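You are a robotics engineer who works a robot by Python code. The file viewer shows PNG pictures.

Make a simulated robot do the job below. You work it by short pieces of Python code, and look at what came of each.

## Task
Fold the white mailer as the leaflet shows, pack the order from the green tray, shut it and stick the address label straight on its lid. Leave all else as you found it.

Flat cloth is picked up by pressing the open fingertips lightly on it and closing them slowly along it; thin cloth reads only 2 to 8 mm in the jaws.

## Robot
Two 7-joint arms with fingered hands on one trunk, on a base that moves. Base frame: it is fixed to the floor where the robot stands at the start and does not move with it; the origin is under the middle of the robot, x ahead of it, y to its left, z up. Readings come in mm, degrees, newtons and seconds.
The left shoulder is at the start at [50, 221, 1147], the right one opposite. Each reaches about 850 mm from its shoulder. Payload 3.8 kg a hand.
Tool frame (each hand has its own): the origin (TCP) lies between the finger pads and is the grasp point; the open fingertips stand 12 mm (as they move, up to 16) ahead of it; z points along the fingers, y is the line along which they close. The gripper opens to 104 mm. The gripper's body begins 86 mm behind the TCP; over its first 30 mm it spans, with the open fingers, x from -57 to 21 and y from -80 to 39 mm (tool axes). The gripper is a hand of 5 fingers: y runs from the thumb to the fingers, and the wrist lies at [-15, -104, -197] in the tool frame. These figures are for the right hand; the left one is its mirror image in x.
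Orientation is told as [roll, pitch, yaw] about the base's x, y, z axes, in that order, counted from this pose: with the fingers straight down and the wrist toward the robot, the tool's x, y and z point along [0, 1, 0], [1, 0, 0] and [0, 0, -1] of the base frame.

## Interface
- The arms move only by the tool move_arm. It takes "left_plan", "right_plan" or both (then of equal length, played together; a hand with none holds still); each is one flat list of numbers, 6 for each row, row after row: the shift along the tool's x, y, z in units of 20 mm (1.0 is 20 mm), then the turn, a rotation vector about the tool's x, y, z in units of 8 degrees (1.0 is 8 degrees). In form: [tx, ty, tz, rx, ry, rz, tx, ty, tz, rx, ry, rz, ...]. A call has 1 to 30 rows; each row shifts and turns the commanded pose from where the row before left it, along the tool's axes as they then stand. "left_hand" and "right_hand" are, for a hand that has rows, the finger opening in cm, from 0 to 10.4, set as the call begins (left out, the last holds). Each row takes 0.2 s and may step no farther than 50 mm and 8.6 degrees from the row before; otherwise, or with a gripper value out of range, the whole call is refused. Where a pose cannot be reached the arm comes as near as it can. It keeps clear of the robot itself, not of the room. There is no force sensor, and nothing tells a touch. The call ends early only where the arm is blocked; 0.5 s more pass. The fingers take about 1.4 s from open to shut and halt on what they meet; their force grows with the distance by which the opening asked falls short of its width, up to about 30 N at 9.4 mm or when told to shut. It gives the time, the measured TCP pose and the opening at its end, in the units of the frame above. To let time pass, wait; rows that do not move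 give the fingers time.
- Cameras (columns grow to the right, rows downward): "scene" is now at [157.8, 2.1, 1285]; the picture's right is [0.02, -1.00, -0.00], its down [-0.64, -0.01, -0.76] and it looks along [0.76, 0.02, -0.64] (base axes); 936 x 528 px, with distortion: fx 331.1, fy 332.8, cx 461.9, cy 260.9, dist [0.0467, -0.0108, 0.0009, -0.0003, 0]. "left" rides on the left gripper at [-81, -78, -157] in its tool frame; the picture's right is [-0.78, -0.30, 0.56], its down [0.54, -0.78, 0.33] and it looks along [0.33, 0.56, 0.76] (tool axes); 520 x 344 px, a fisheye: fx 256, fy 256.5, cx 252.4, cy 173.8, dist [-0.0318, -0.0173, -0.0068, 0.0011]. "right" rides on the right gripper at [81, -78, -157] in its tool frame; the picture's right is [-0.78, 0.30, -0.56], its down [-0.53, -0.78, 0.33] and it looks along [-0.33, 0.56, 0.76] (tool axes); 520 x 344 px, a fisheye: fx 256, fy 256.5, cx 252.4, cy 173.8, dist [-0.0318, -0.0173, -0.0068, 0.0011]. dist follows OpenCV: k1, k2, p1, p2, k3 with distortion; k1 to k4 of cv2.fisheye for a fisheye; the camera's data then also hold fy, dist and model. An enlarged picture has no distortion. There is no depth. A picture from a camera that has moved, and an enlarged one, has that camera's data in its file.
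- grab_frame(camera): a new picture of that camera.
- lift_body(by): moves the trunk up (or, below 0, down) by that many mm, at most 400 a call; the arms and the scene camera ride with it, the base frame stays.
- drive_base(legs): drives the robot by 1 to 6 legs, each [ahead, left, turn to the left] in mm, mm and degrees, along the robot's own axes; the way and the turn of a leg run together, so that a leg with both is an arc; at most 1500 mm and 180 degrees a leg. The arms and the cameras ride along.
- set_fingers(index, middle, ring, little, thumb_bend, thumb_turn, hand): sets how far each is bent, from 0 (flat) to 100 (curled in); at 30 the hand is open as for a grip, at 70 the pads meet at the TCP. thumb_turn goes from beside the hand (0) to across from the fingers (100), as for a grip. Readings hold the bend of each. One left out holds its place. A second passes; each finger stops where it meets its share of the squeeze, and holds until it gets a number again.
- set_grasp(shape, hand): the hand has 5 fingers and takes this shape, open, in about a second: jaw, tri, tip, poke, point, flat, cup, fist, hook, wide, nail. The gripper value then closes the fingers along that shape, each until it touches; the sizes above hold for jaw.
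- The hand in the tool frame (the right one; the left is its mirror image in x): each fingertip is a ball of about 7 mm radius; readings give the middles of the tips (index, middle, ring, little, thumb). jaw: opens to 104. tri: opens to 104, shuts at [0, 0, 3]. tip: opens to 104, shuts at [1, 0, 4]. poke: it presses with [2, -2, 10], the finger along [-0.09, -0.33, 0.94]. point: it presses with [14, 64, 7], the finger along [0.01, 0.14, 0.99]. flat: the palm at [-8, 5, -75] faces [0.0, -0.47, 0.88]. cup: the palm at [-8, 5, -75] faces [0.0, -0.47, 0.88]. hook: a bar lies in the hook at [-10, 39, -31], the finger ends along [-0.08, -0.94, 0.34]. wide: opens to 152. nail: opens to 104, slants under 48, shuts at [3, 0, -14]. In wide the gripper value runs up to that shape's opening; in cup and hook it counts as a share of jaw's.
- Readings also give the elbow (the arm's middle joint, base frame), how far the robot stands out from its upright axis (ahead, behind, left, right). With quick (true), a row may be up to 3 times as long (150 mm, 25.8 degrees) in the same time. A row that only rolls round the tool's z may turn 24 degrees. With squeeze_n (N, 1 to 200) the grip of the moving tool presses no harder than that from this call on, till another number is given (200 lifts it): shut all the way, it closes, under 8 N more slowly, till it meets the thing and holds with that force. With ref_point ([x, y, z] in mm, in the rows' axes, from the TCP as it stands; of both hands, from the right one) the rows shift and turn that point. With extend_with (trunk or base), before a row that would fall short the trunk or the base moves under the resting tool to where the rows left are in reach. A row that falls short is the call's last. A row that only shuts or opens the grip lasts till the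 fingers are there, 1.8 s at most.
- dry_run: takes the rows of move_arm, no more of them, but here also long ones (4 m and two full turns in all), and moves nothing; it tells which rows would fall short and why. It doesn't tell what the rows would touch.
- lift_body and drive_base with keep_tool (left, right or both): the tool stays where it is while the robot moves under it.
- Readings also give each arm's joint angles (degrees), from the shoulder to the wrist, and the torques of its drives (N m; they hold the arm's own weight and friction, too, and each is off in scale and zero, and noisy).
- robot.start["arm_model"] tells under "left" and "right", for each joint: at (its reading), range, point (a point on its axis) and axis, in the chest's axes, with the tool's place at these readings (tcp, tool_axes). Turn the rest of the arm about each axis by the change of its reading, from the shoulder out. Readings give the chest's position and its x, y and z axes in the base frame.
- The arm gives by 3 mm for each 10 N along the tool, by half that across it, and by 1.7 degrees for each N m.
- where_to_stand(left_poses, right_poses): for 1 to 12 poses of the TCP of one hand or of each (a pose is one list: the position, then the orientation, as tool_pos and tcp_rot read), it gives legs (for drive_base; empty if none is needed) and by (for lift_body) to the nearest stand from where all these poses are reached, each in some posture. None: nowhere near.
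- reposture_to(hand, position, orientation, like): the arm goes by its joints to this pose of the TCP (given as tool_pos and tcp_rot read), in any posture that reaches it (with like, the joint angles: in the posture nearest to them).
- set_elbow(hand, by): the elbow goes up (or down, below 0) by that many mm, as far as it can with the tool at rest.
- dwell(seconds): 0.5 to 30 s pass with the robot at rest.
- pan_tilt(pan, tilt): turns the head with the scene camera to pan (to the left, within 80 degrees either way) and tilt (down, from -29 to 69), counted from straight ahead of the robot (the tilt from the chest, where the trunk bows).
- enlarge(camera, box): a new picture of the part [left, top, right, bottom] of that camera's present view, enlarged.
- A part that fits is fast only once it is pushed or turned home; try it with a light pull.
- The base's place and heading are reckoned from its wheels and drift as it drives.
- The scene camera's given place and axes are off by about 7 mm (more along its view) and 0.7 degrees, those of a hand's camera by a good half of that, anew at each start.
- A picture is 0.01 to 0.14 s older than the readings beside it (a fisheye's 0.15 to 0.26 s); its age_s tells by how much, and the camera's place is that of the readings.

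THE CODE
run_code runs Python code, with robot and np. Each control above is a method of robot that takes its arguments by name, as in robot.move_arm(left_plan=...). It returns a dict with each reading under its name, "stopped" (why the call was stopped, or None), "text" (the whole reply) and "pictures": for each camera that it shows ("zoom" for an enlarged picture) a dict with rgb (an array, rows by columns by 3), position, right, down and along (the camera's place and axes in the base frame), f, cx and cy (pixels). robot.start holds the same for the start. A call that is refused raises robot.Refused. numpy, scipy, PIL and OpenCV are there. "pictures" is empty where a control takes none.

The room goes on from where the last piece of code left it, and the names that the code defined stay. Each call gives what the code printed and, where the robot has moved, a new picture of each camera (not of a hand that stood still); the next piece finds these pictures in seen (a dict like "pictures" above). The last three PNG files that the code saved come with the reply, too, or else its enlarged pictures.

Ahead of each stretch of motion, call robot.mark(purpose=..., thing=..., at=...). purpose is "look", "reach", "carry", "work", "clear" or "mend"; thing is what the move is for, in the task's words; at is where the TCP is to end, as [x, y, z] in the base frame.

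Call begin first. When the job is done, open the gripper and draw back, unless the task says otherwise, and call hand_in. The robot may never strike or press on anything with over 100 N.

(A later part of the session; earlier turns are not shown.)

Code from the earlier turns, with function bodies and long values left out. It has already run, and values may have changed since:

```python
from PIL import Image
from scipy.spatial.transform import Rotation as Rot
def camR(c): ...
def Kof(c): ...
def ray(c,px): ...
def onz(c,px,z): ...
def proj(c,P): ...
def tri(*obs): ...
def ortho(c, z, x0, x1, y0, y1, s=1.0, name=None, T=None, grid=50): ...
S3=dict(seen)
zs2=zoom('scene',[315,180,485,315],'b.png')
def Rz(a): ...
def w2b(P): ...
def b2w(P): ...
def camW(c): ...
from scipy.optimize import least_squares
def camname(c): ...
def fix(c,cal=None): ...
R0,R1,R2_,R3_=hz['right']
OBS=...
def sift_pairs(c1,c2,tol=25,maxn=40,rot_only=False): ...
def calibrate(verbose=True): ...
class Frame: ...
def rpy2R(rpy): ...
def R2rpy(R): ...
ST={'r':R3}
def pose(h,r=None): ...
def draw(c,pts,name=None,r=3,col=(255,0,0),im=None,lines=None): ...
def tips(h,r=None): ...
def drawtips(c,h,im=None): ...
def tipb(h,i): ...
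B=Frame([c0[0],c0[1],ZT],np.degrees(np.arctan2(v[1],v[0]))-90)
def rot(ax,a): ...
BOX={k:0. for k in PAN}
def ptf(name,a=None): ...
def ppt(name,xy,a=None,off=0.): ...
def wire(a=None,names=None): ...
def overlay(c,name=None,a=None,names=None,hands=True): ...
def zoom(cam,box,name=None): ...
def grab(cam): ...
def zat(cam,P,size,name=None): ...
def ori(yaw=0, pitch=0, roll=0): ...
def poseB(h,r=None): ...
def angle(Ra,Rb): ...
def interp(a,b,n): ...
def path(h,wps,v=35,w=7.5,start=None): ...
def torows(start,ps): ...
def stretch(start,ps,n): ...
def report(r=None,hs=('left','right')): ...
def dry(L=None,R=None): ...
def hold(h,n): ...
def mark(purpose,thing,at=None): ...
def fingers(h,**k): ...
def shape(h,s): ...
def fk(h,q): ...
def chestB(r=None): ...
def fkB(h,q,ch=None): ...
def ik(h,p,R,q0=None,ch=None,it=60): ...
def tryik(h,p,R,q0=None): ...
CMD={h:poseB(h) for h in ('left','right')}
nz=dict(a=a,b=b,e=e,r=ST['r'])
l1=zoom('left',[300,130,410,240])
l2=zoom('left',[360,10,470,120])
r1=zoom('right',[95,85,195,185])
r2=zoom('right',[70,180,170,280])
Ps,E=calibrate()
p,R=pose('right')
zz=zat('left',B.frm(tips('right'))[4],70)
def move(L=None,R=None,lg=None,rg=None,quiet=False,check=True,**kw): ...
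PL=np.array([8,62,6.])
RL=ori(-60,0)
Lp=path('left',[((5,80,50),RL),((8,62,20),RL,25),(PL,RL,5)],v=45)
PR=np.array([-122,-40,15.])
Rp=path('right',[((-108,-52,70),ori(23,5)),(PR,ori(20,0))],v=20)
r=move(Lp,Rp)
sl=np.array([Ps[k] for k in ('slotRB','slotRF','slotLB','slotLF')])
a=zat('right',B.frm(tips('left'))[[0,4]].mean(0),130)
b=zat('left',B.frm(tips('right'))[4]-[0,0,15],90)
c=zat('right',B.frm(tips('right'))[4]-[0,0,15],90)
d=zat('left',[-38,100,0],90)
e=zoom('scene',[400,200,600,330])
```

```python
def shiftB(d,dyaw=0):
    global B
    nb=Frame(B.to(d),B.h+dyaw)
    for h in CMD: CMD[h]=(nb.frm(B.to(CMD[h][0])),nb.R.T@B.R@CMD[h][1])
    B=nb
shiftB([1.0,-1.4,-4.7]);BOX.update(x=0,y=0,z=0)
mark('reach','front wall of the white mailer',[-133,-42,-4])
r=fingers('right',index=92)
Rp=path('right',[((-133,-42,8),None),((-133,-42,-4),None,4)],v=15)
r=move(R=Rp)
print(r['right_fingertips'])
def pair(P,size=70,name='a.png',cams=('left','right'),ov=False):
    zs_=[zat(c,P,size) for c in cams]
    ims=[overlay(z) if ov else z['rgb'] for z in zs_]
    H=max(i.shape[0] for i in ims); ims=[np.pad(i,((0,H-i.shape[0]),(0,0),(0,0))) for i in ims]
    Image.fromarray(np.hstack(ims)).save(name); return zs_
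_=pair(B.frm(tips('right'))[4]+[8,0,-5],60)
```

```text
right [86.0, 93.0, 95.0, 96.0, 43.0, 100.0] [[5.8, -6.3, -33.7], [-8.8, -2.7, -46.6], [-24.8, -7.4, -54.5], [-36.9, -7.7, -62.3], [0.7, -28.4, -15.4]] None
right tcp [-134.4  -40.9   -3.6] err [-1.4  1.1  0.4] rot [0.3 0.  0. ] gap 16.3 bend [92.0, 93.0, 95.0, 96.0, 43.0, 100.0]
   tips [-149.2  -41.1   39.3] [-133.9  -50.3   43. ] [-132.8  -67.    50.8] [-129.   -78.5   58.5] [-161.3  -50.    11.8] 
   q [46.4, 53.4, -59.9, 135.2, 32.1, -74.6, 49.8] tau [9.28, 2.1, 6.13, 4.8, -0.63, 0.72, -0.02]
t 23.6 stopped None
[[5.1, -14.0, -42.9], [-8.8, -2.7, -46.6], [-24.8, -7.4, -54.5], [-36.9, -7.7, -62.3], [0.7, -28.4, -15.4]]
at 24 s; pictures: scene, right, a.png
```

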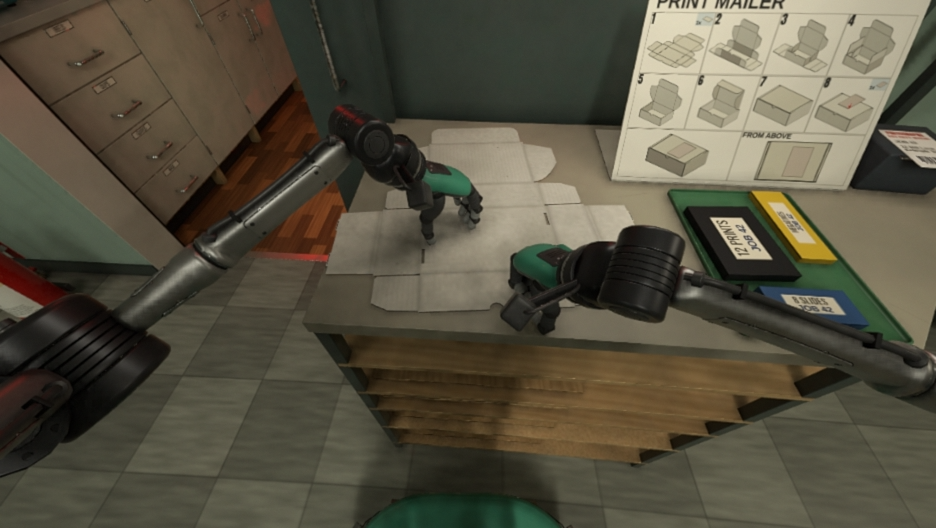

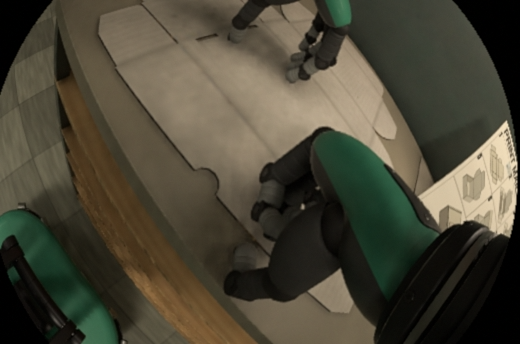

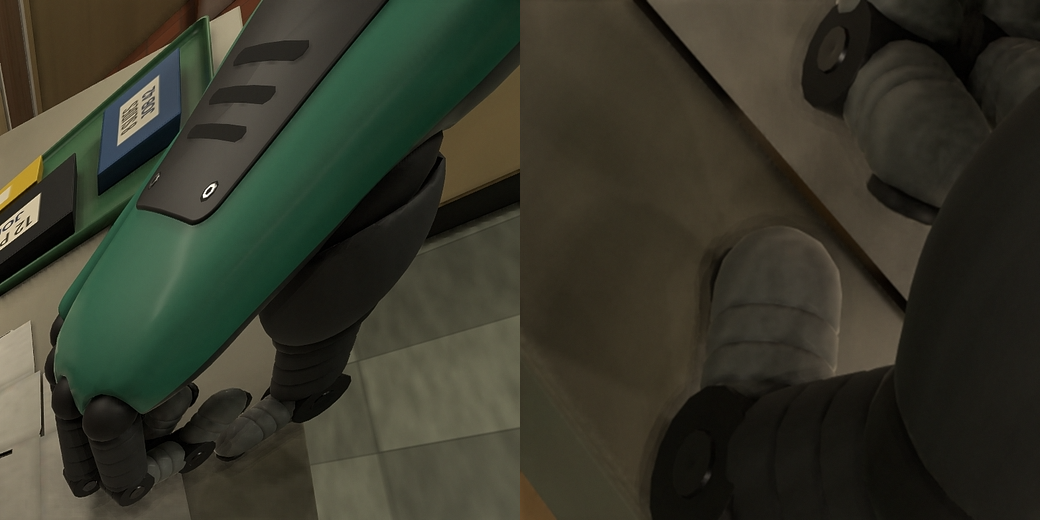

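```python
mark('work','front wall of the white mailer',[-124,-42,-7])
r=move(R=path('right',[((-131,-42,-7),None,3),((-125,-42,-7),None,3)]))
print(r['right_fingertips'])
_=pair(B.frm(tips('right'))[4]+[8,0,-5],45)
```

```text
right tcp [-125.3  -41.2   -7. ] err [-0.3  0.8  0. ] rot [0.3 0.  0. ] gap 16.3 bend [92.0, 93.0, 95.0, 96.0, 43.0, 100.0]
   tips [-140.2  -41.4   35.9] [-124.8  -50.6   39.6] [-123.8  -67.3   47.4] [-119.9  -78.8   55.1] [-152.2  -50.3    8.4] 
   q [46.5, 52.7, -59.9, 133.5, 32.3, -73.8, 49.0] tau [10.15, 1.4, 6.44, 4.61, -0.58, 0.72, -0.09]
t 24.8 stopped None
[[5.1, -14.0, -42.9], [-8.8, -2.7, -46.6], [-24.8, -7.4, -54.5], [-36.9, -7.7, -62.3], [0.7, -28.4, -15.4]]
at 25 s; pictures: scene, right, a.png
```

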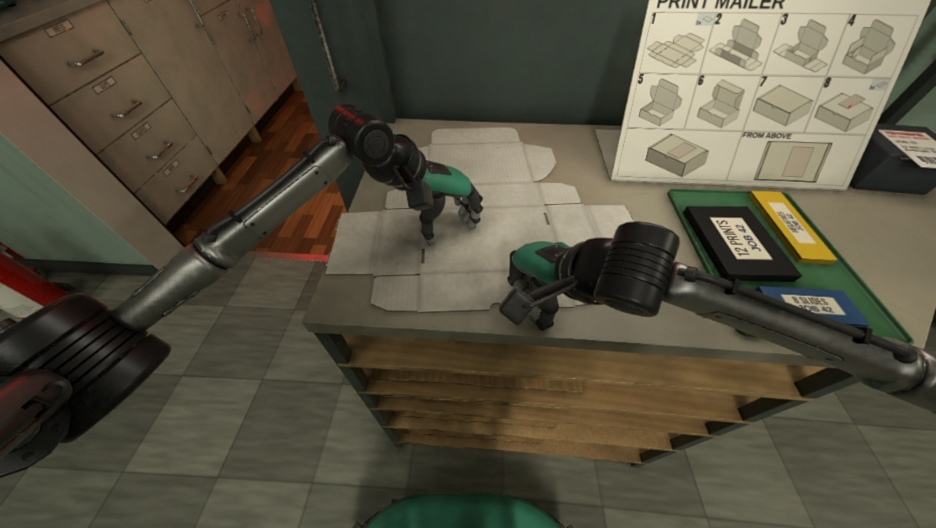

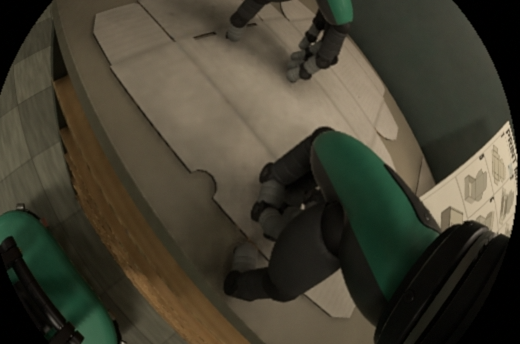

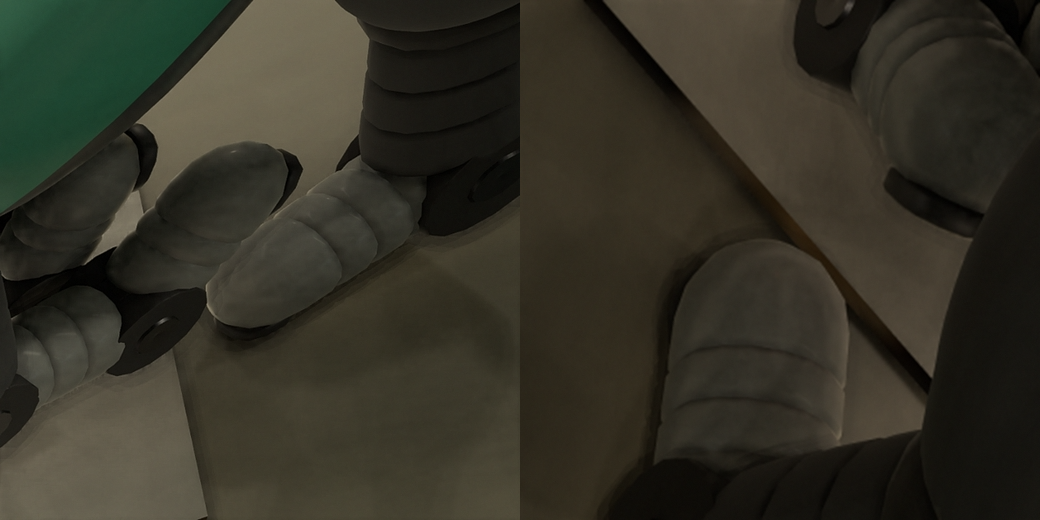

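```python
r=move(R=path('right',[((-125,-42,-10),None,3)]))
print(r['right_fingertips'])
_=pair(B.frm(tips('right'))[4]+[8,0,-5],45)
```

```text
right tcp [-126.   -42.1   -8.2] err [-1.  -0.1  1.8] rot [ 0.3 -0.1  0. ] gap 16.3 bend [92.0, 93.0, 95.0, 96.0, 44.0, 100.0]
   tips [-141.   -42.3   34.7] [-125.6  -51.5   38.4] [-124.6  -68.2   46.2] [-120.7  -79.7   53.9] [-152.9  -51.2    7.1] 
   q [47.9, 53.2, -61.4, 133.5, 32.4, -73.3, 49.7] tau [8.93, 1.42, 5.33, 3.38, -0.3, 0.44, -0.11]
t 25.5 stopped None
[[5.1, -14.0, -42.9], [-8.8, -2.7, -46.6], [-24.8, -7.4, -54.5], [-36.9, -7.7, -62.3], [0.7, -28.4, -15.4]]
at 25 s; pictures: scene, a.png
```

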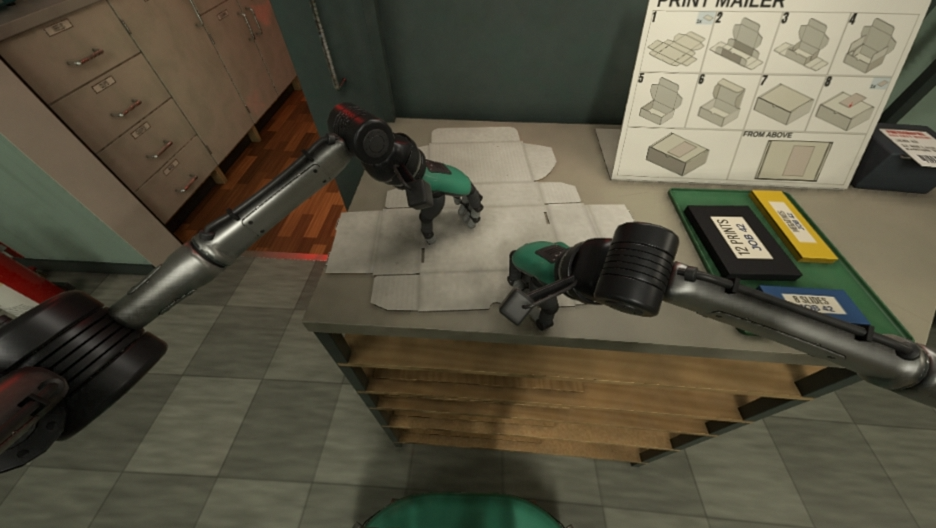

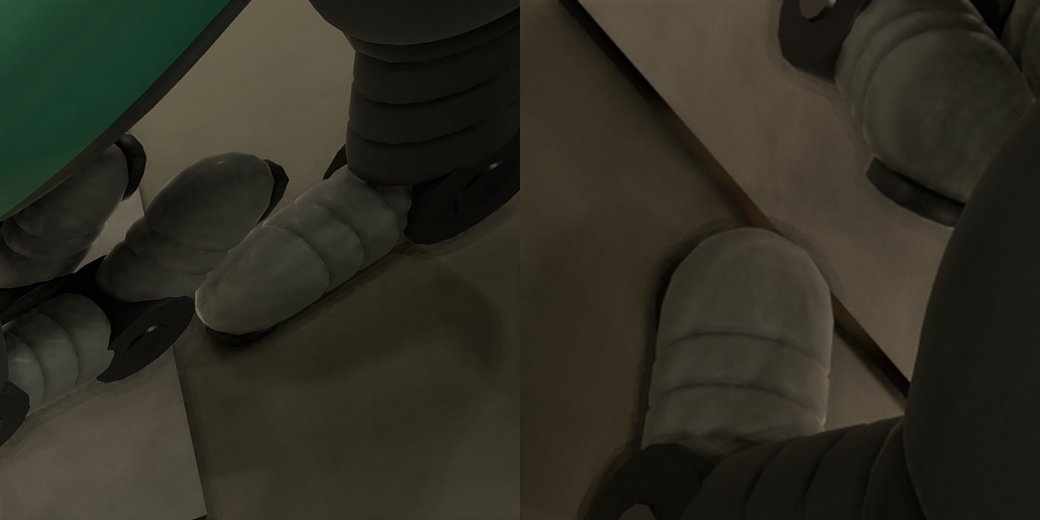

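```python
r=move(R=path('right',[((-114,-42,-9.3),None,2)]))
print(r['right_fingertips']);report(hs=['left'])
_=pair(B.frm(tips('right'))[4]+[8,0,-5],55)
```

```text
right tcp [-116.4  -40.5   -9. ] err [-2.4  1.5  0.3] rot [0.4 0.1 0. ] gap 17.1 bend [92.0, 93.0, 95.0, 96.0, 42.0, 100.0]
   tips [-131.2  -40.8   33.9] [-115.8  -50.    37.5] [-114.7  -66.7   45.3] [-110.8  -78.2   53. ] [-143.7  -47.9    6. ] 
   q [48.8, 52.1, -61.1, 131.5, 33.5, -73.1, 48.7] tau [10.52, 1.87, 6.83, 2.88, -0.95, 0.78, -0.1]
t 26.9 stopped None
[[5.1, -14.0, -42.9], [-8.8, -2.7, -46.6], [-24.8, -7.4, -54.5], [-36.9, -7.7, -62.3], [2.5, -28.2, -15.0]]
left tcp [ 5.8 64.5 13.3] err [-1.2  1.1  2.6] rot [-0.3 -0.3  0.1] gap 61.0 bend [46.0, 47.0, 47.0, 47.0, 47.0, 100.0]
   tips [18.5 29.7  9.5] [33.8 38.6  9.6] [48.2 45.8 14.2] [61.6 52.1 25.4] [-13.3  96.9  10.5] 
   q [55.4, 28.8, -48.6, 95.7, 59.7, -70.5, -9.8] tau [12.58, 0.58, 4.6, 4.27, 0.09, 0.04, 0.06]
t 26.9 stopped None
at 27 s; pictures: scene, right, a.png
```

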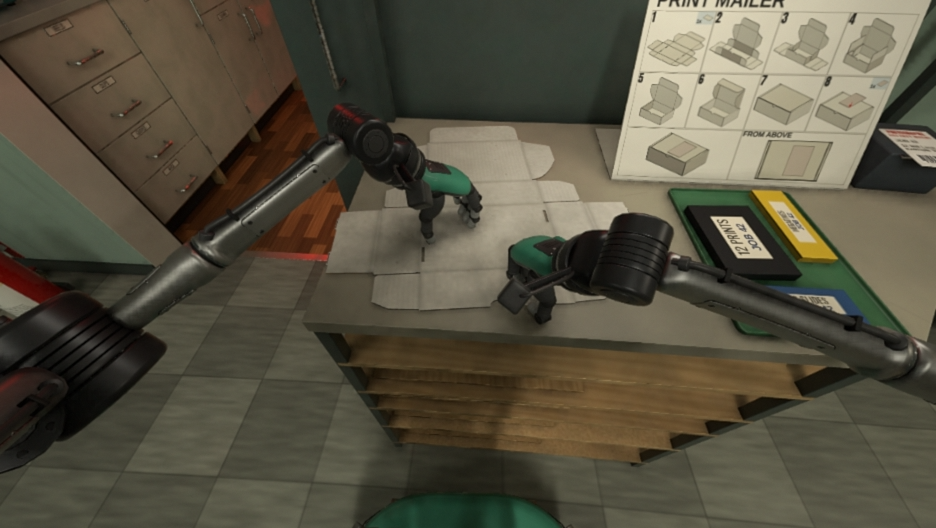

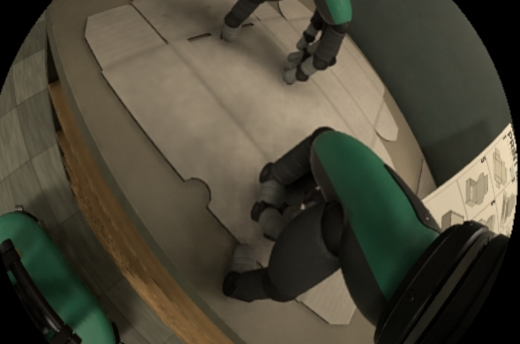

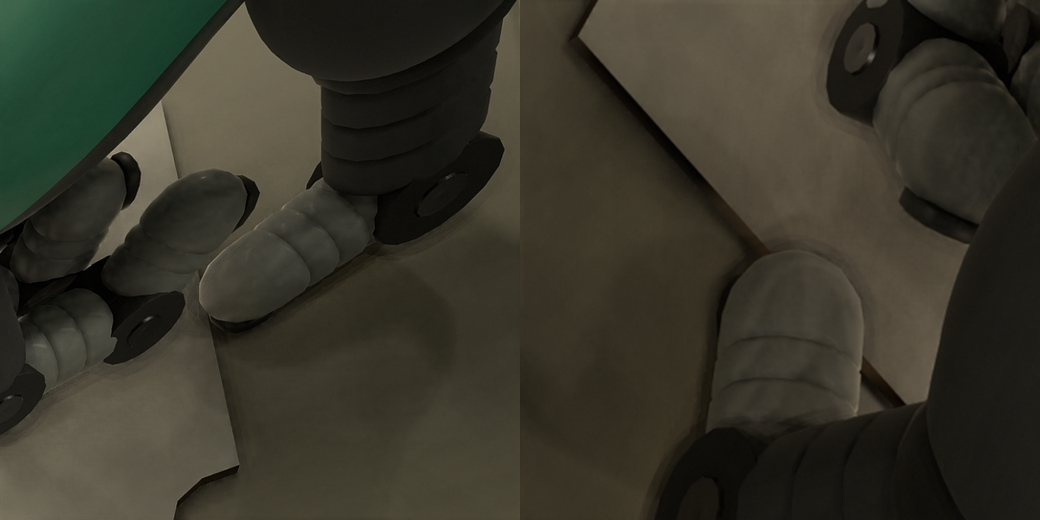

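```python
r=move(R=path('right',[((-111.5,-42,-6),None,2),((-108,-42,4),None,2.5)]))
print(r['right_fingertips'])
_=pair(B.frm(tips('right'))[4]+[8,0,-5],70)
```

```text
right tcp [-109.   -39.8    3.1] err [-1.   2.2 -0.9] rot [ 0.4 -0.1  0. ] gap 16.2 bend [92.0, 93.0, 95.0, 96.0, 43.0, 100.0]
   tips [-123.9  -40.1   46. ] [-108.6  -49.3   49.6] [-107.5  -66.    57.4] [-103.7  -77.5   65.2] [-135.6  -47.7   17.7] 
   q [50.2, 51.5, -59.9, 131.1, 35.4, -74.3, 47.8] tau [11.07, 1.26, 6.97, 4.15, -0.43, 0.59, -0.07]
t 28.9 stopped None
[[5.1, -14.0, -42.9], [-8.8, -2.7, -46.6], [-24.8, -7.4, -54.5], [-36.9, -7.7, -62.3], [1.8, -27.7, -14.7]]
at 29 s; pictures: scene, right, a.png
```

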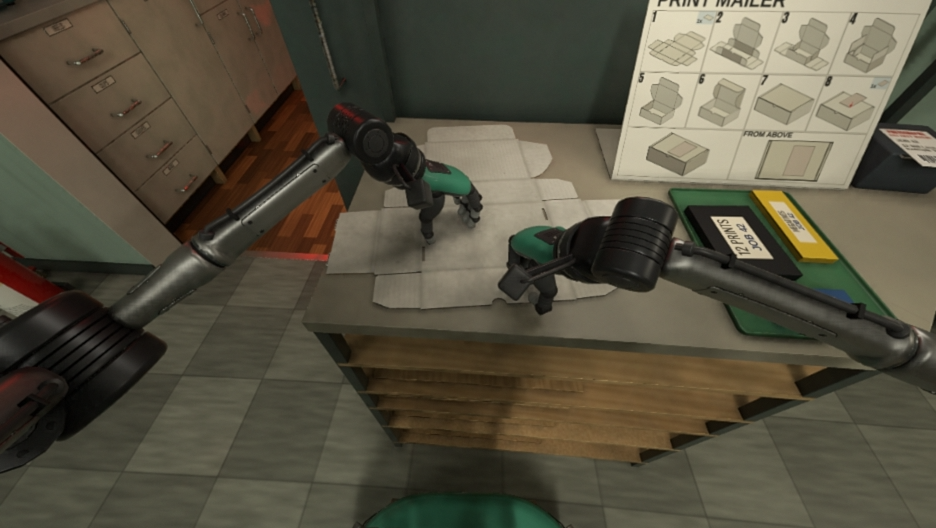

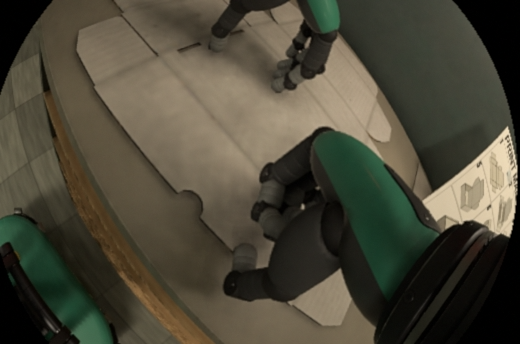

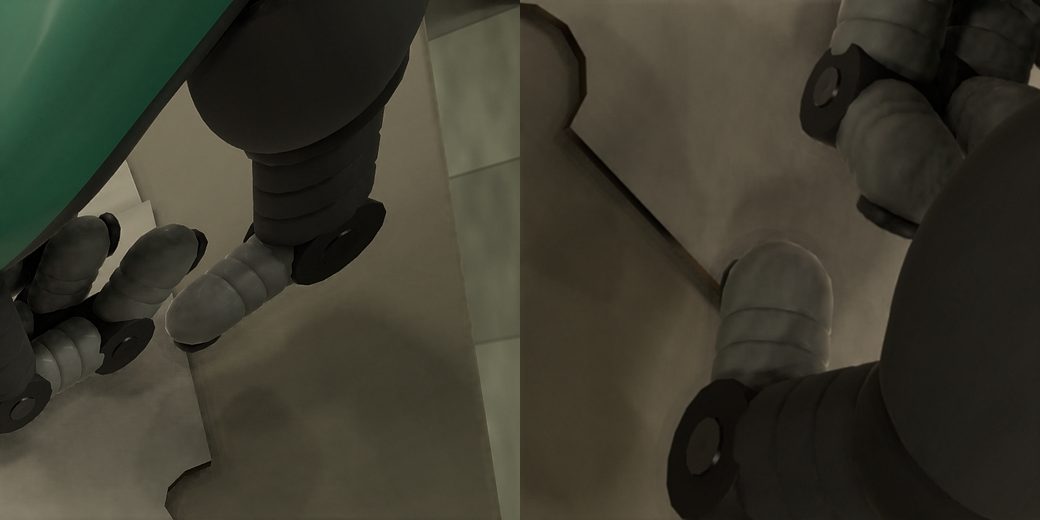

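```python
sc=grab('scene')
e=zoom('scene',[295,110,665,345]);_=overlay(e,'a.png',hands=False)
c=B.cam(S3['scene'])
for p in [(303,322),(450,333),(600,344),(750,357),(318,283),(350,207),(383,127)]: print(p,onz(c,p,0))
g=zoom('scene',[295,250,455,340],'b.png')
```

```text
(303, 322) [-150.7  271.1    0. ]
(450, 333) [-176.7   67.8    0. ]
(600, 344) [-199.8 -130.8    0. ]
(750, 357) [-222.4 -313.4   -0. ]
(318, 283) [-84.9 266.3   0. ]
(350, 207) [ 85.6 247.8   0. ]
(383, 127) [365.8 217.4   0. ]
at 29 s; pictures: a.png, b.png
```

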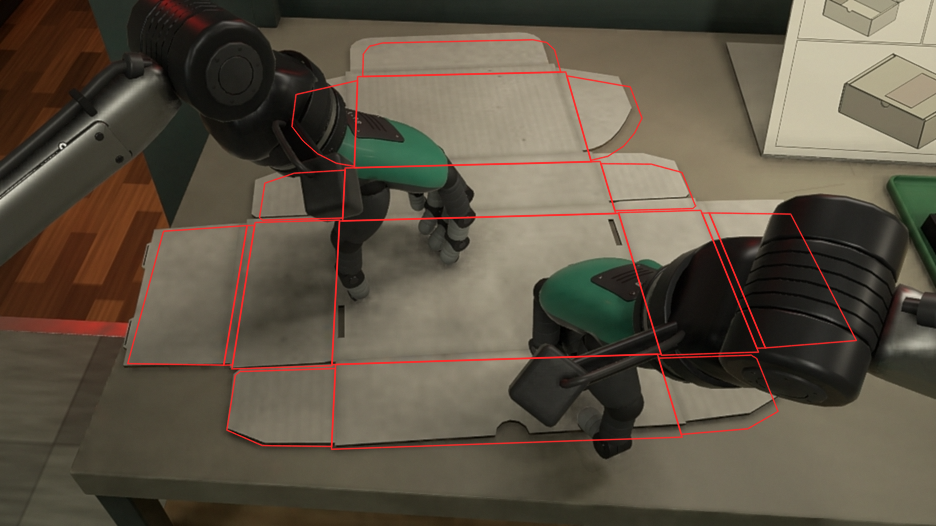

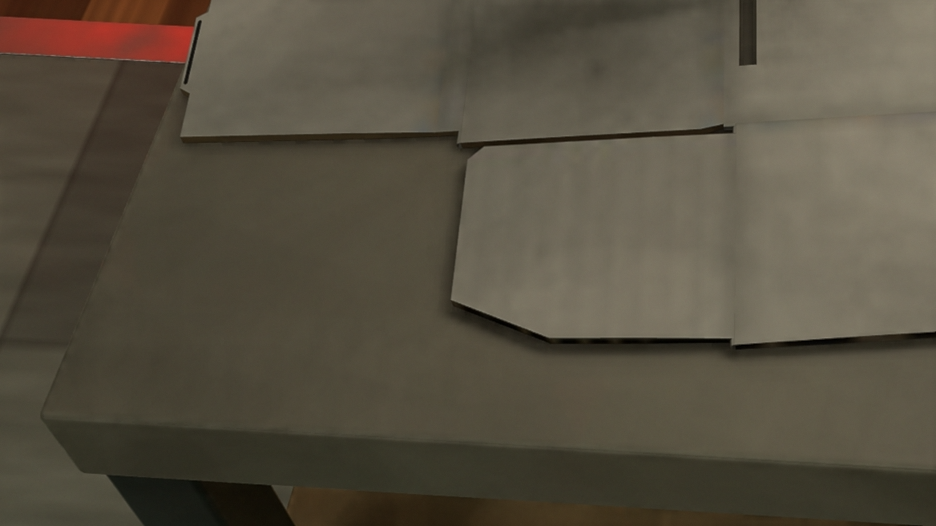

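```python
def fit(obs,free,a0=None,verbose=True,keep=True,off=0.8):
    a0=dict(a0 or BOX); cams={id(o[0]):B.cam(o[0]) for o in obs}
    def res(x):
        a=dict(a0);a.update(zip(free,x));out=[]
        for o in obs:
            c=cams[id(o[0])];P=ppt(o[2],o[3],a,off if len(o)<5 else o[4]);d=ray(c,o[1]);out+=list(np.cross(P-c['position'],d))
        return np.r_[out,1e-3*(x-np.array([a0[k] for k in free]))]
    s=least_squares(res,[a0[k] for k in free],loss='soft_l1');a=dict(a0);a.update(zip(free,[float(v) for v in s.x]))
    if verbose: print({k:round(a[k],1) for k in free},'res',np.linalg.norm(res(s.x)[:3*len(obs)].reshape(-1,3),axis=1))
    if keep: BOX.update(a)
    return a
f1=zat('left',[-135,0,0],90);f2=zat('right',[-135,0,0],90);f3=zat('right',[-110,140,0],150);f4=zat('left',[-60,100,0],110)
Image.fromarray(np.vstack([np.hstack([f1['rgb'],f2['rgb']]),np.hstack([f3['rgb'],f4['rgb']])])).save('a.png')
```

```text
at 29 s; pictures: a.png
```

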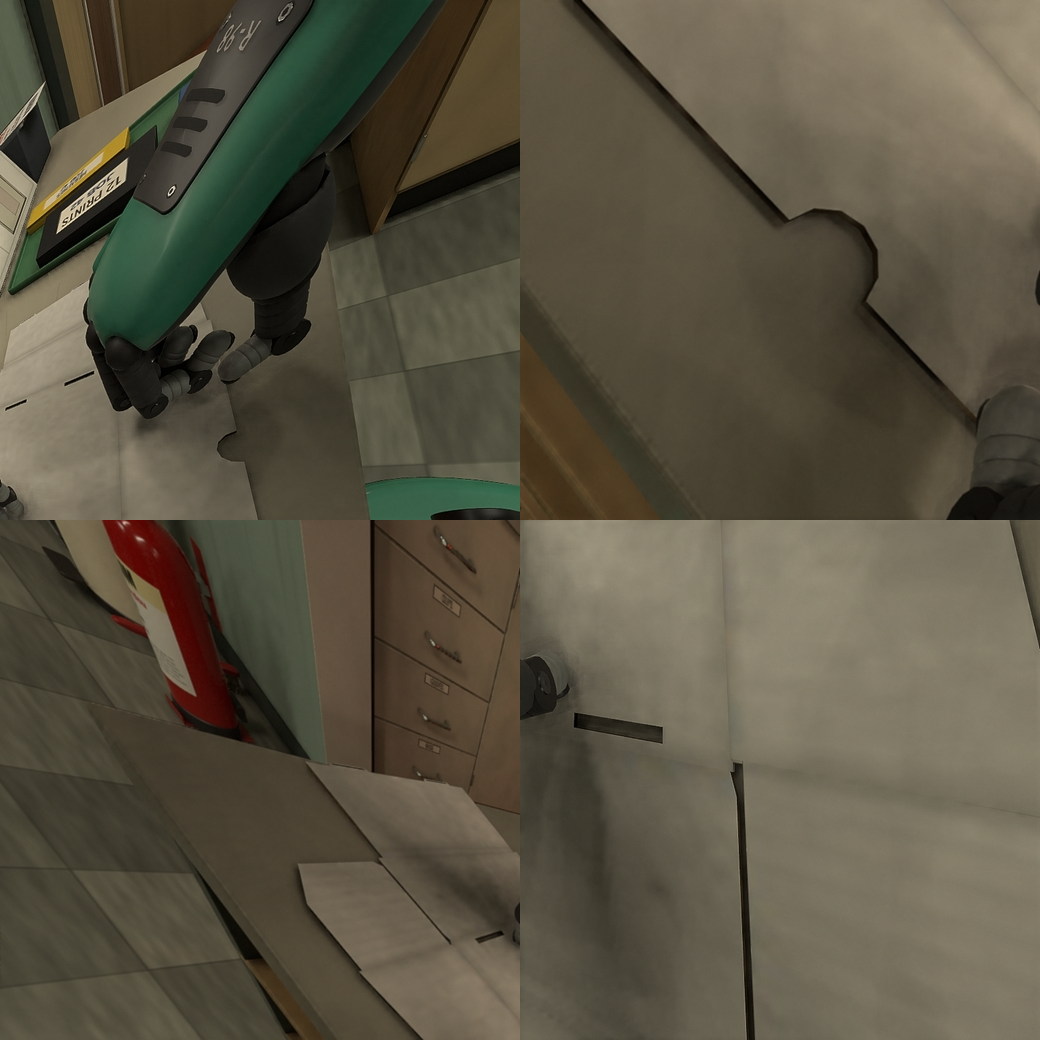

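```python
fit([(f1,(79,379),'base',(-38.8,-108.5)),(f1,(16,405),'base',(38.8,-108.5)),(f4,(98,208),'base',(-38.8,108.5)),(f3,(489,417),'base',(-38.8,108.5)),(e,(341,321),'base',(-38.8,108.5)),(e,(615,232),'base',(38.8,-108.5)),
     (f1,(238,431),'front',(-141,-11)),(f1,(244,461),'front',(-141,11)),(f2,(268,220),'front',(-141,11)),(f2,(347,300),'front',(-141,-11)),(g,(731,344),'front',(-141,112))],['x','y','yaw','front'])
print(onz(B.cam(g),(41,417),0),onz(B.cam(g),(936,470),0),onz(B.cam(f3),(85,185),0))
# table frame: x along depth, y along the front edge; origin 50 in from the front edge, 95 in from the left edge
corner=np.array([-150.5,270.5,0]);th=-6.9
o=corner+Rz(th)@[50,-95,0]
def shiftB(d,dyaw=0):
    global B
    nb=Frame(B.to(d),B.h+dyaw)
    for h in CMD: CMD[h]=(nb.frm(B.to(CMD[h][0])),nb.R.T@B.R@CMD[h][1])
    p=nb.frm(B.to([BOX['x'],BOX['y'],0]));BOX.update(x=float(p[0]),y=float(p[1]),yaw=BOX['yaw']-dyaw)
    B=nb
shiftB(o,th)
print(BOX,CMD['left'][0],CMD['right'][0],chestB()[0],B.frm([168.3,998.8,0]),B.h)
c=B.cam(S3['scene'])
for p in [(303,322),(450,333),(600,344),(750,357),(318,283),(350,207),(383,127),(612,181),(670,190),(745,338)]: print(p,onz(c,p,0))
```

```text
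{'x': 6.6, 'y': 2.4, 'yaw': 2.2, 'front': -2.9} res [3.2 3.  1.2 2.6 0.8 2.3 0.7 0.2 1.3 1.5 1.9]
[-151.1  273.3    0. ] [-173.6   60.7    0. ] [-152.8  267.1    0. ]
{'base': 0.0, 'front': -2.902199516470105, 'back': 0.0, 'lid': 0.0, 'tuck': 0.0, 'earFL': 0.0, 'earBL': 0.0, 'flapL': 0.0, 'outL': 0.0, 'spL': 0.0, 'inL': 0.0, 'earFR': 0.0, 'earBR': 0.0, 'flapR': 0.0, 'outR': 0.0, 'spR': 0.0, 'inR': 0.0, 'x': 138.1825070946322, 'y': -152.24854617155665, 'yaw': 9.078026773747535, 'z': 0} [131.2 -91.7  10.7] [  29.7 -210.1    4. ] [-392.4 -154.7  300.8] [-402.3 -156.  -851.4] -23.002819184768917
(303, 322) [-50.3  95.6   0. ]
(450, 333) [ -51.7 -109.4    0. ]
(600, 344) [ -50.7 -309.3    0. ]
(750, 357) [ -51.3 -493.3   -0. ]
(318, 283) [15.6 98.7  0. ]
(350, 207) [187.1 100.9   0. ]
(383, 127) [468.9 104.3   0. ]
(612, 181) [ 302.6 -395.3    0. ]
(670, 190) [ 281.8 -498.1    0. ]
(745, 338) [ -24.7 -499.1    0. ]
at 29 s; pictures: none, as the robot has not moved
```

```python
BOX['front']=0.
def rigid(h,d,dyaw,about):
    p,R=CMD[h];c=np.array([about[0],about[1],0.]);return (c+Rz(dyaw)@(p-c)+np.array([d[0],d[1],0]),Rz(dyaw)@R)
tgt=rigid('left',(-20,64),-5,(BOX['x'],BOX['y']))
mark('carry','white mailer',tgt[0])
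Lp=path('left',[tgt],v=10)
Rp=path('right',[(CMD['right'][0]+[-10,0,20],None,15),((-25,-170,25),ori(40,0))],v=15)
r=move(Lp,Rp)
BOX.update(x=BOX['x']-20,y=BOX['y']+64,yaw=BOX['yaw']-5)
_=overlay(zoom('scene',[230,110,640,345]),'a.png')
```

```text
left tcp [117.5 -27.1  13.2] err [0.9 0.2 2.5] rot [ 0.  -0.2 -0.2] gap 60.7 bend [47.0, 47.0, 47.0, 47.0, 46.0, 100.0]
   tips [131.9 -60.7  10.2] [146.5 -52.7   9.6] [160.4 -44.7  14. ] [173.6 -38.   25.2] [96.7  5.9 10.5] 
   q [52.0, 38.0, -43.8, 98.8, 69.5, -71.2, -21.4] tau [12.51, 2.11, 5.68, 3.55, -0.11, 0.21, 0.01]
right tcp [ -26.  -167.1   24.7] err [-1.   2.9 -0.3] rot [ 0.4  0.1 -0.1] gap 16.2 bend [92.0, 93.0, 95.0, 96.0, 43.0, 100.0]
   tips [ -39.9 -172.5   67.6] [ -22.4 -176.    71.2] [ -15.7 -191.3   79. ] [  -8.1 -200.8   86.7] [ -48.4 -183.6   39.3] 
   q [51.7, 48.2, -61.5, 137.6, 39.0, -76.8, 42.0] tau [10.2, 1.51, 6.46, 4.1, -0.41, 0.74, -0.06]
t 30.8 stopped None
at 31 s; pictures: scene, right, left, a.png
```

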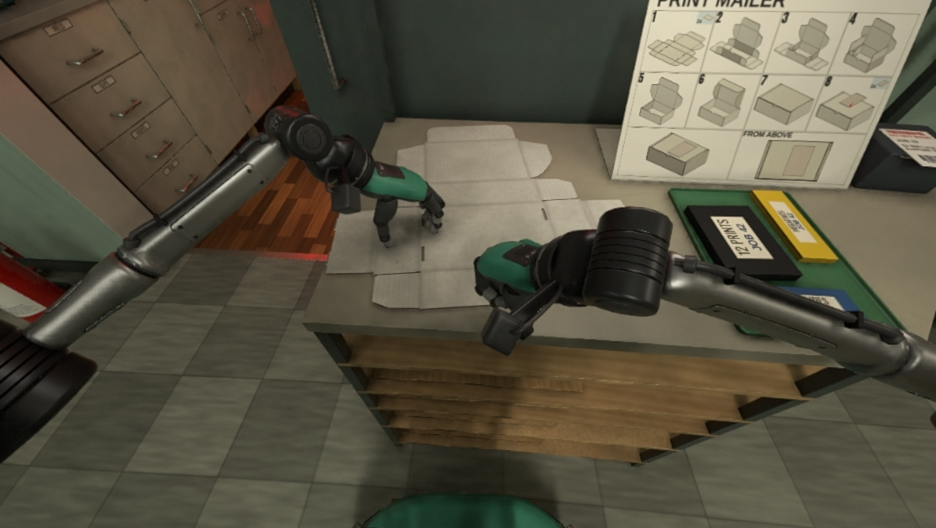

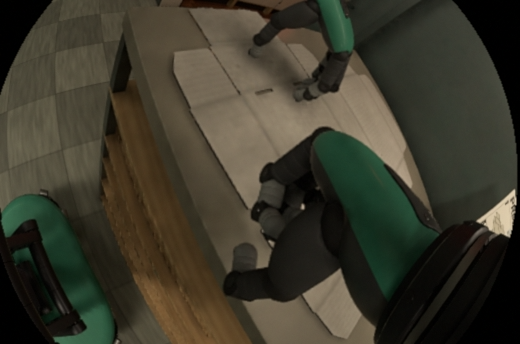

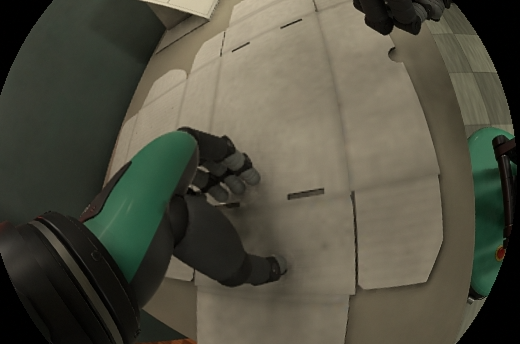

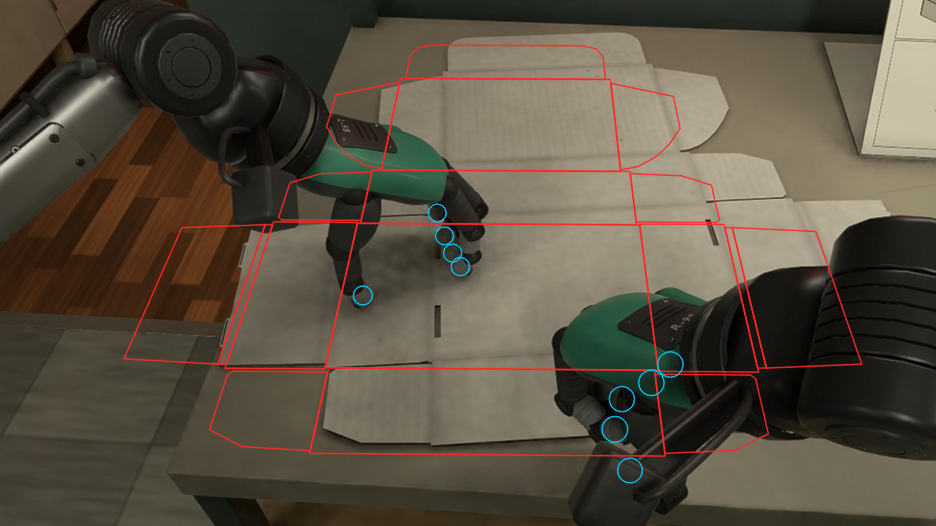

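```python
BOX.update(x=BOX['x']+20,y=BOX['y']-64,yaw=BOX['yaw']+5)
mark('mend','white mailer',[140,-115,8])
RL=ori(-60,0)
r=move(L=path('left',[((120,-40,24),None),((140,-115,24),RL),((140,-115,16),RL,8),((140,-115,8.0),RL,4)],v=25),lg=10.4)
before=zoom('left',[230,100,400,270])
tgt=rigid('left',(-15,25),0,(BOX['x'],BOX['y']))
mark('carry','white mailer',tgt[0])
r=move(L=path('left',[tgt],v=6))
after=zoom('left',[230,100,400,270])
Image.fromarray(np.hstack([before['rgb'],after['rgb']])).save('b.png')
_=overlay(zoom('scene',[230,110,640,345]),'a.png')
```

```text
left tcp [ 139.2 -113.8   11.7] err [-0.8  1.2  3.7] rot [-0.6 -0.4  0. ] gap 103.4 bend [30.0, 31.0, 30.0, 33.0, 29.0, 97.0]
   tips [ 162.1 -167.     9.5] [ 177.8 -158.3    8.3] [ 193.7 -150.2   12.2] [ 202.8 -139.4   29.9] [109.1 -62.4  10. ] 
   q [57.8, 24.1, -49.6, 89.6, 63.0, -70.9, -18.0] tau [11.94, 0.23, 4.82, 4.21, 0.05, 0.16, 0.08]
t 32.8 stopped None
left tcp [124.9 -90.2  11.9] err [-0.1 -0.2  3.9] rot [-0.7 -0.6 -0.1] gap 104.0 bend [30.0, 29.0, 30.0, 33.0, 29.0, 97.0]
   tips [ 147.7 -143.5    9.9] [ 164.6 -137.3    9.5] [ 179.4 -126.7   12.6] [ 188.4 -115.9   30.4] [ 94.8 -38.8   8.5] 
   q [55.1, 29.0, -47.9, 94.8, 64.6, -71.0, -18.4] tau [11.23, 2.32, 4.64, 3.58, -0.11, -0.54, -0.01]
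t 34.2 stopped None
at 34 s; pictures: scene, left, b.png, a.png
```

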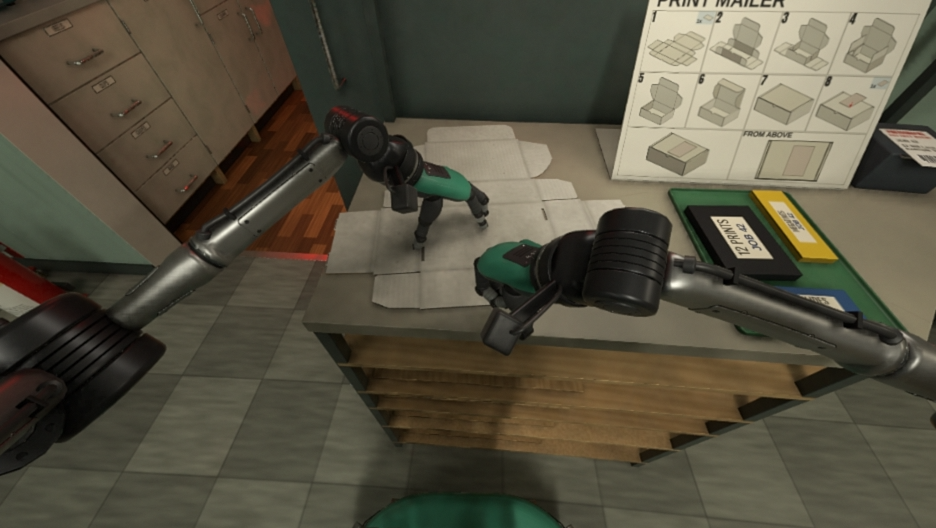

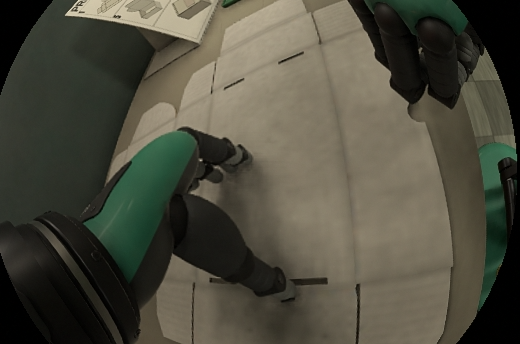

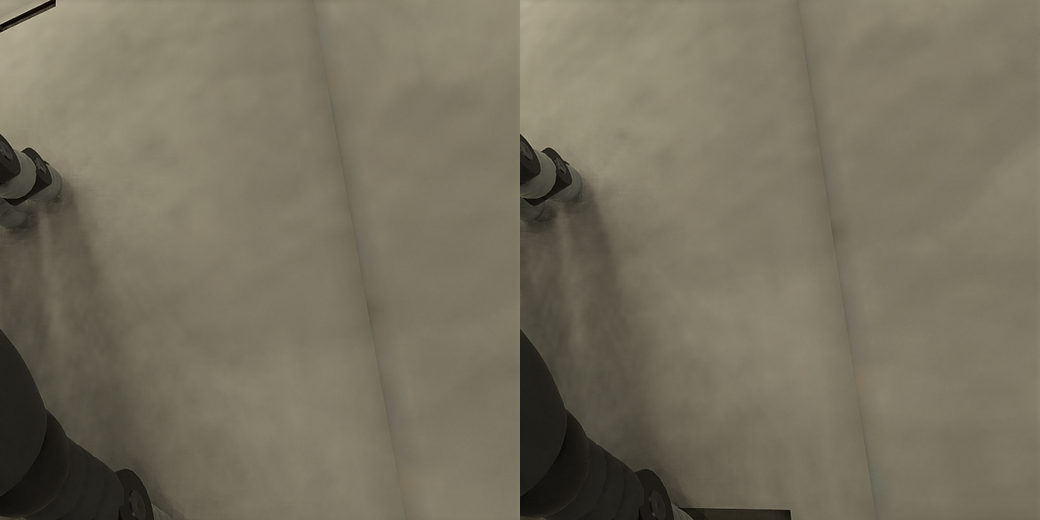

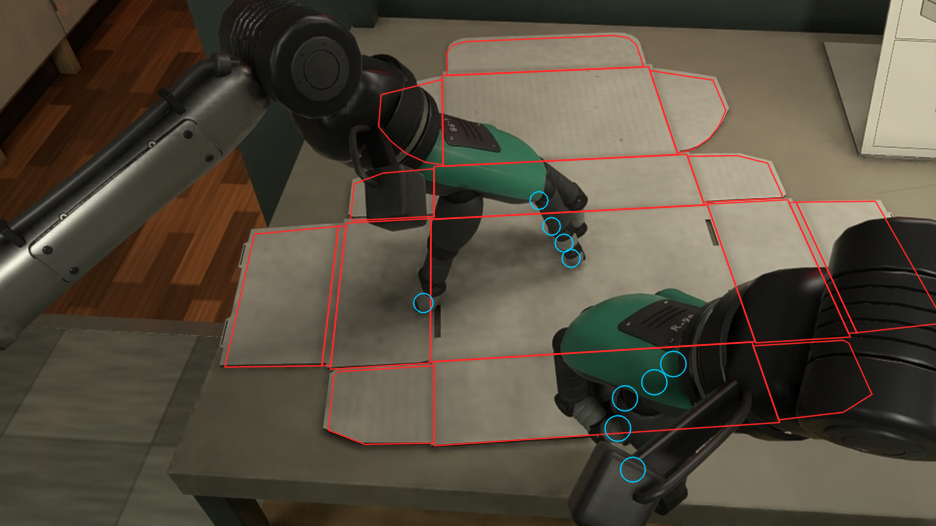

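```python
def sync(h,g=0.85):
    p,R=poseB(h);c,C=CMD[h]
    CMD[h]=(c+g*(p-c),C@Rot.from_rotvec(g*Rot.from_matrix(C.T@R).as_rotvec()).as_matrix())
def at(P,R,tp): return (np.array(P,float)-R@np.array(tp,float),R)
def bx(x,y,z=0,a=None):
    a=a or BOX; return Rz(a['yaw'])@np.array([x,y,z],float)+np.array([a['x'],a['y'],a['z']])
sync('right')
RL=ori(-30,0);RR=ori(30,0)
pkL=np.array([-2,-2,3.]);pkR=np.array([2,-2,3.])
gl=bx(88,205,40);gr=bx(92,-198,40);print(gl,gr)
mark('reach','far edges of the white mailer',gr)
Lp=path('left',[(CMD['left'][0]+[5,10,30],None),at(gl+[0,0,10],RL,pkL),at(gl,RL,pkL)],v=40)
Rp=path('right',[(CMD['right'][0]+[40,-20,35],None),at(gr+[0,0,15],RR,pkR),at(gr,RR,pkR)],v=45)
r=move(Lp,Rp)
r=shape('left','poke');r=shape('right','poke');report()
```

```text
[192.7  64.1  40. ] [ 260.3 -333.3   40. ]
left tcp [195.8  65.8  43.6] err [0.3 1.  0.6] rot [-0.2  0.  -0.1] gap 104.0 bend [30.0, 30.0, 30.0, 33.0, 29.0, 97.0]
   tips [242.1  31.1  40.8] [252.5  46.   39.5] [261.2  61.4  43.3] [263.9  75.3  61. ] [144.4  96.1  41.5] 
   q [57.9, 39.1, -40.5, 88.2, 60.0, -70.5, -3.6] tau [14.49, 2.25, 6.7, 4.99, -0.1, 0.79, 0.12]
right tcp [ 261.9 -334.    44. ] err [-1.1 -0.   1. ] rot [-0.4  0.   0.3] gap 16.2 bend [92.0, 93.0, 95.0, 96.0, 43.0, 100.0]
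   tips [ 247.2 -336.4   86.9] [ 264.  -342.7   90.7] [ 268.  -358.8   98.7] [ 273.9 -369.3  106.5] [ 237.1 -346.3   58.8] 
   q [67.2, 41.6, -50.4, 77.8, 63.9, -64.5, -1.0] tau [16.53, 2.15, 7.54, 4.34, -0.09, 1.02, 0.0]
t 36.5 stopped None
left poke 0.0 [71.0, 91.0, 91.0, 92.0, 100.0, 94.0] [[-2.3, 3.1, 2.9], [10.0, -3.0, -43.9], [25.3, -6.7, -48.8], [38.0, -8.3, -54.7], [-11.0, 1.6, -39.1]] None
right poke 0.0 [67.0, 90.0, 91.0, 91.0, 100.0, 96.0] [[1.3, 6.8, 4.5], [-8.9, -3.6, -41.7], [-24.8, -7.0, -48.6], [-38.3, -10.2, -54.4], [9.8, 0.9, -39.2]] None
left tcp [195.8  65.5  43.4] err [0.4 0.7 0.4] rot [-0.1  0.1 -0.1] gap 0.0 bend [71.0, 93.0, 95.0, 96.0, 100.0, 100.0]
   tips [194.3  62.9  40.5] [196.7  75.3  90.4] [202.5  90.6  99. ] [206.9 101.6 104.7] [189.7  62.1  84.2] 
   q [57.9, 39.0, -40.5, 88.2, 60.0, -70.5, -3.6] tau [15.11, 2.95, 7.02, 4.93, -0.02, 0.7, 0.08]
right tcp [ 261.7 -333.8   43.8] err [-1.3  0.2  0.8] rot [-0.4 -0.1  0.4] gap 0.0 bend [67.0, 90.0, 91.0, 91.0, 100.0, 96.0]
   tips [ 266.9 -329.2   39.3] [ 263.  -343.    85.6] [ 268.1 -358.3   92.6] [ 272.1 -371.6   98.5] [ 257.4 -324.6   82.9] 
   q [67.1, 41.7, -50.5, 78.1, 63.7, -64.4, -0.8] tau [16.69, 1.77, 7.72, 3.88, -0.1, 0.89, -0.13]
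t 39.7 stopped None
at 40 s; pictures: scene, right, left
```

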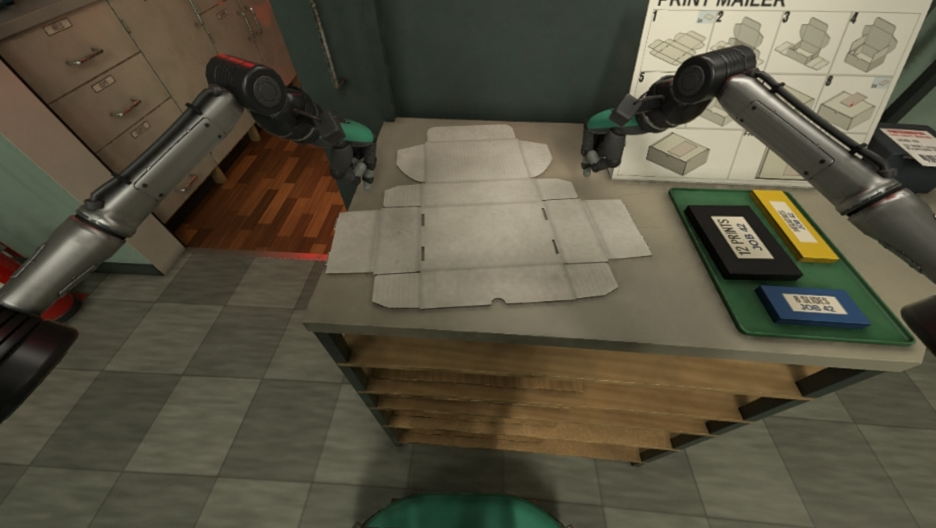

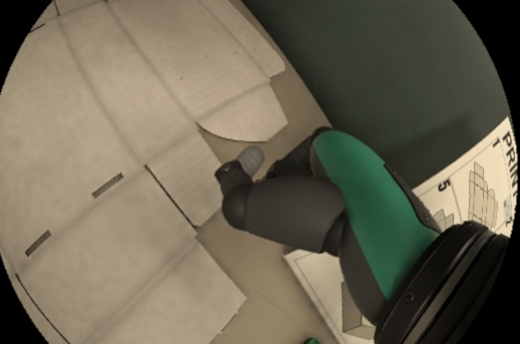

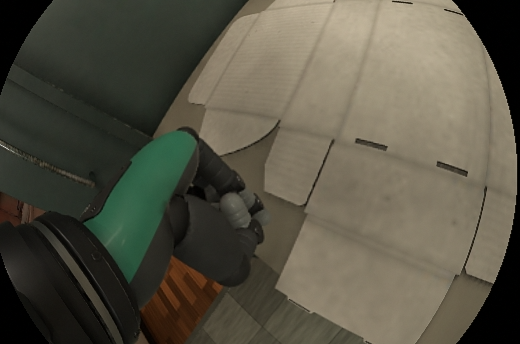

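```python
r7=zoom('right',[15,140,165,290]);r8=zoom('right',[130,180,280,330]);l7=zoom('left',[340,100,480,240]);l8=zoom('left',[255,170,395,320])
Image.fromarray(np.vstack([np.hstack([r7['rgb'],r8['rgb']]),np.hstack([l7['rgb'],l8['rgb']])])).save('a.png')
s7=zoom('scene',[320,185,490,315],'b.png');s8=zoom('scene',[490,175,660,305],'c.png')
```

```text
at 40 s; pictures: a.png, b.png, c.png
```

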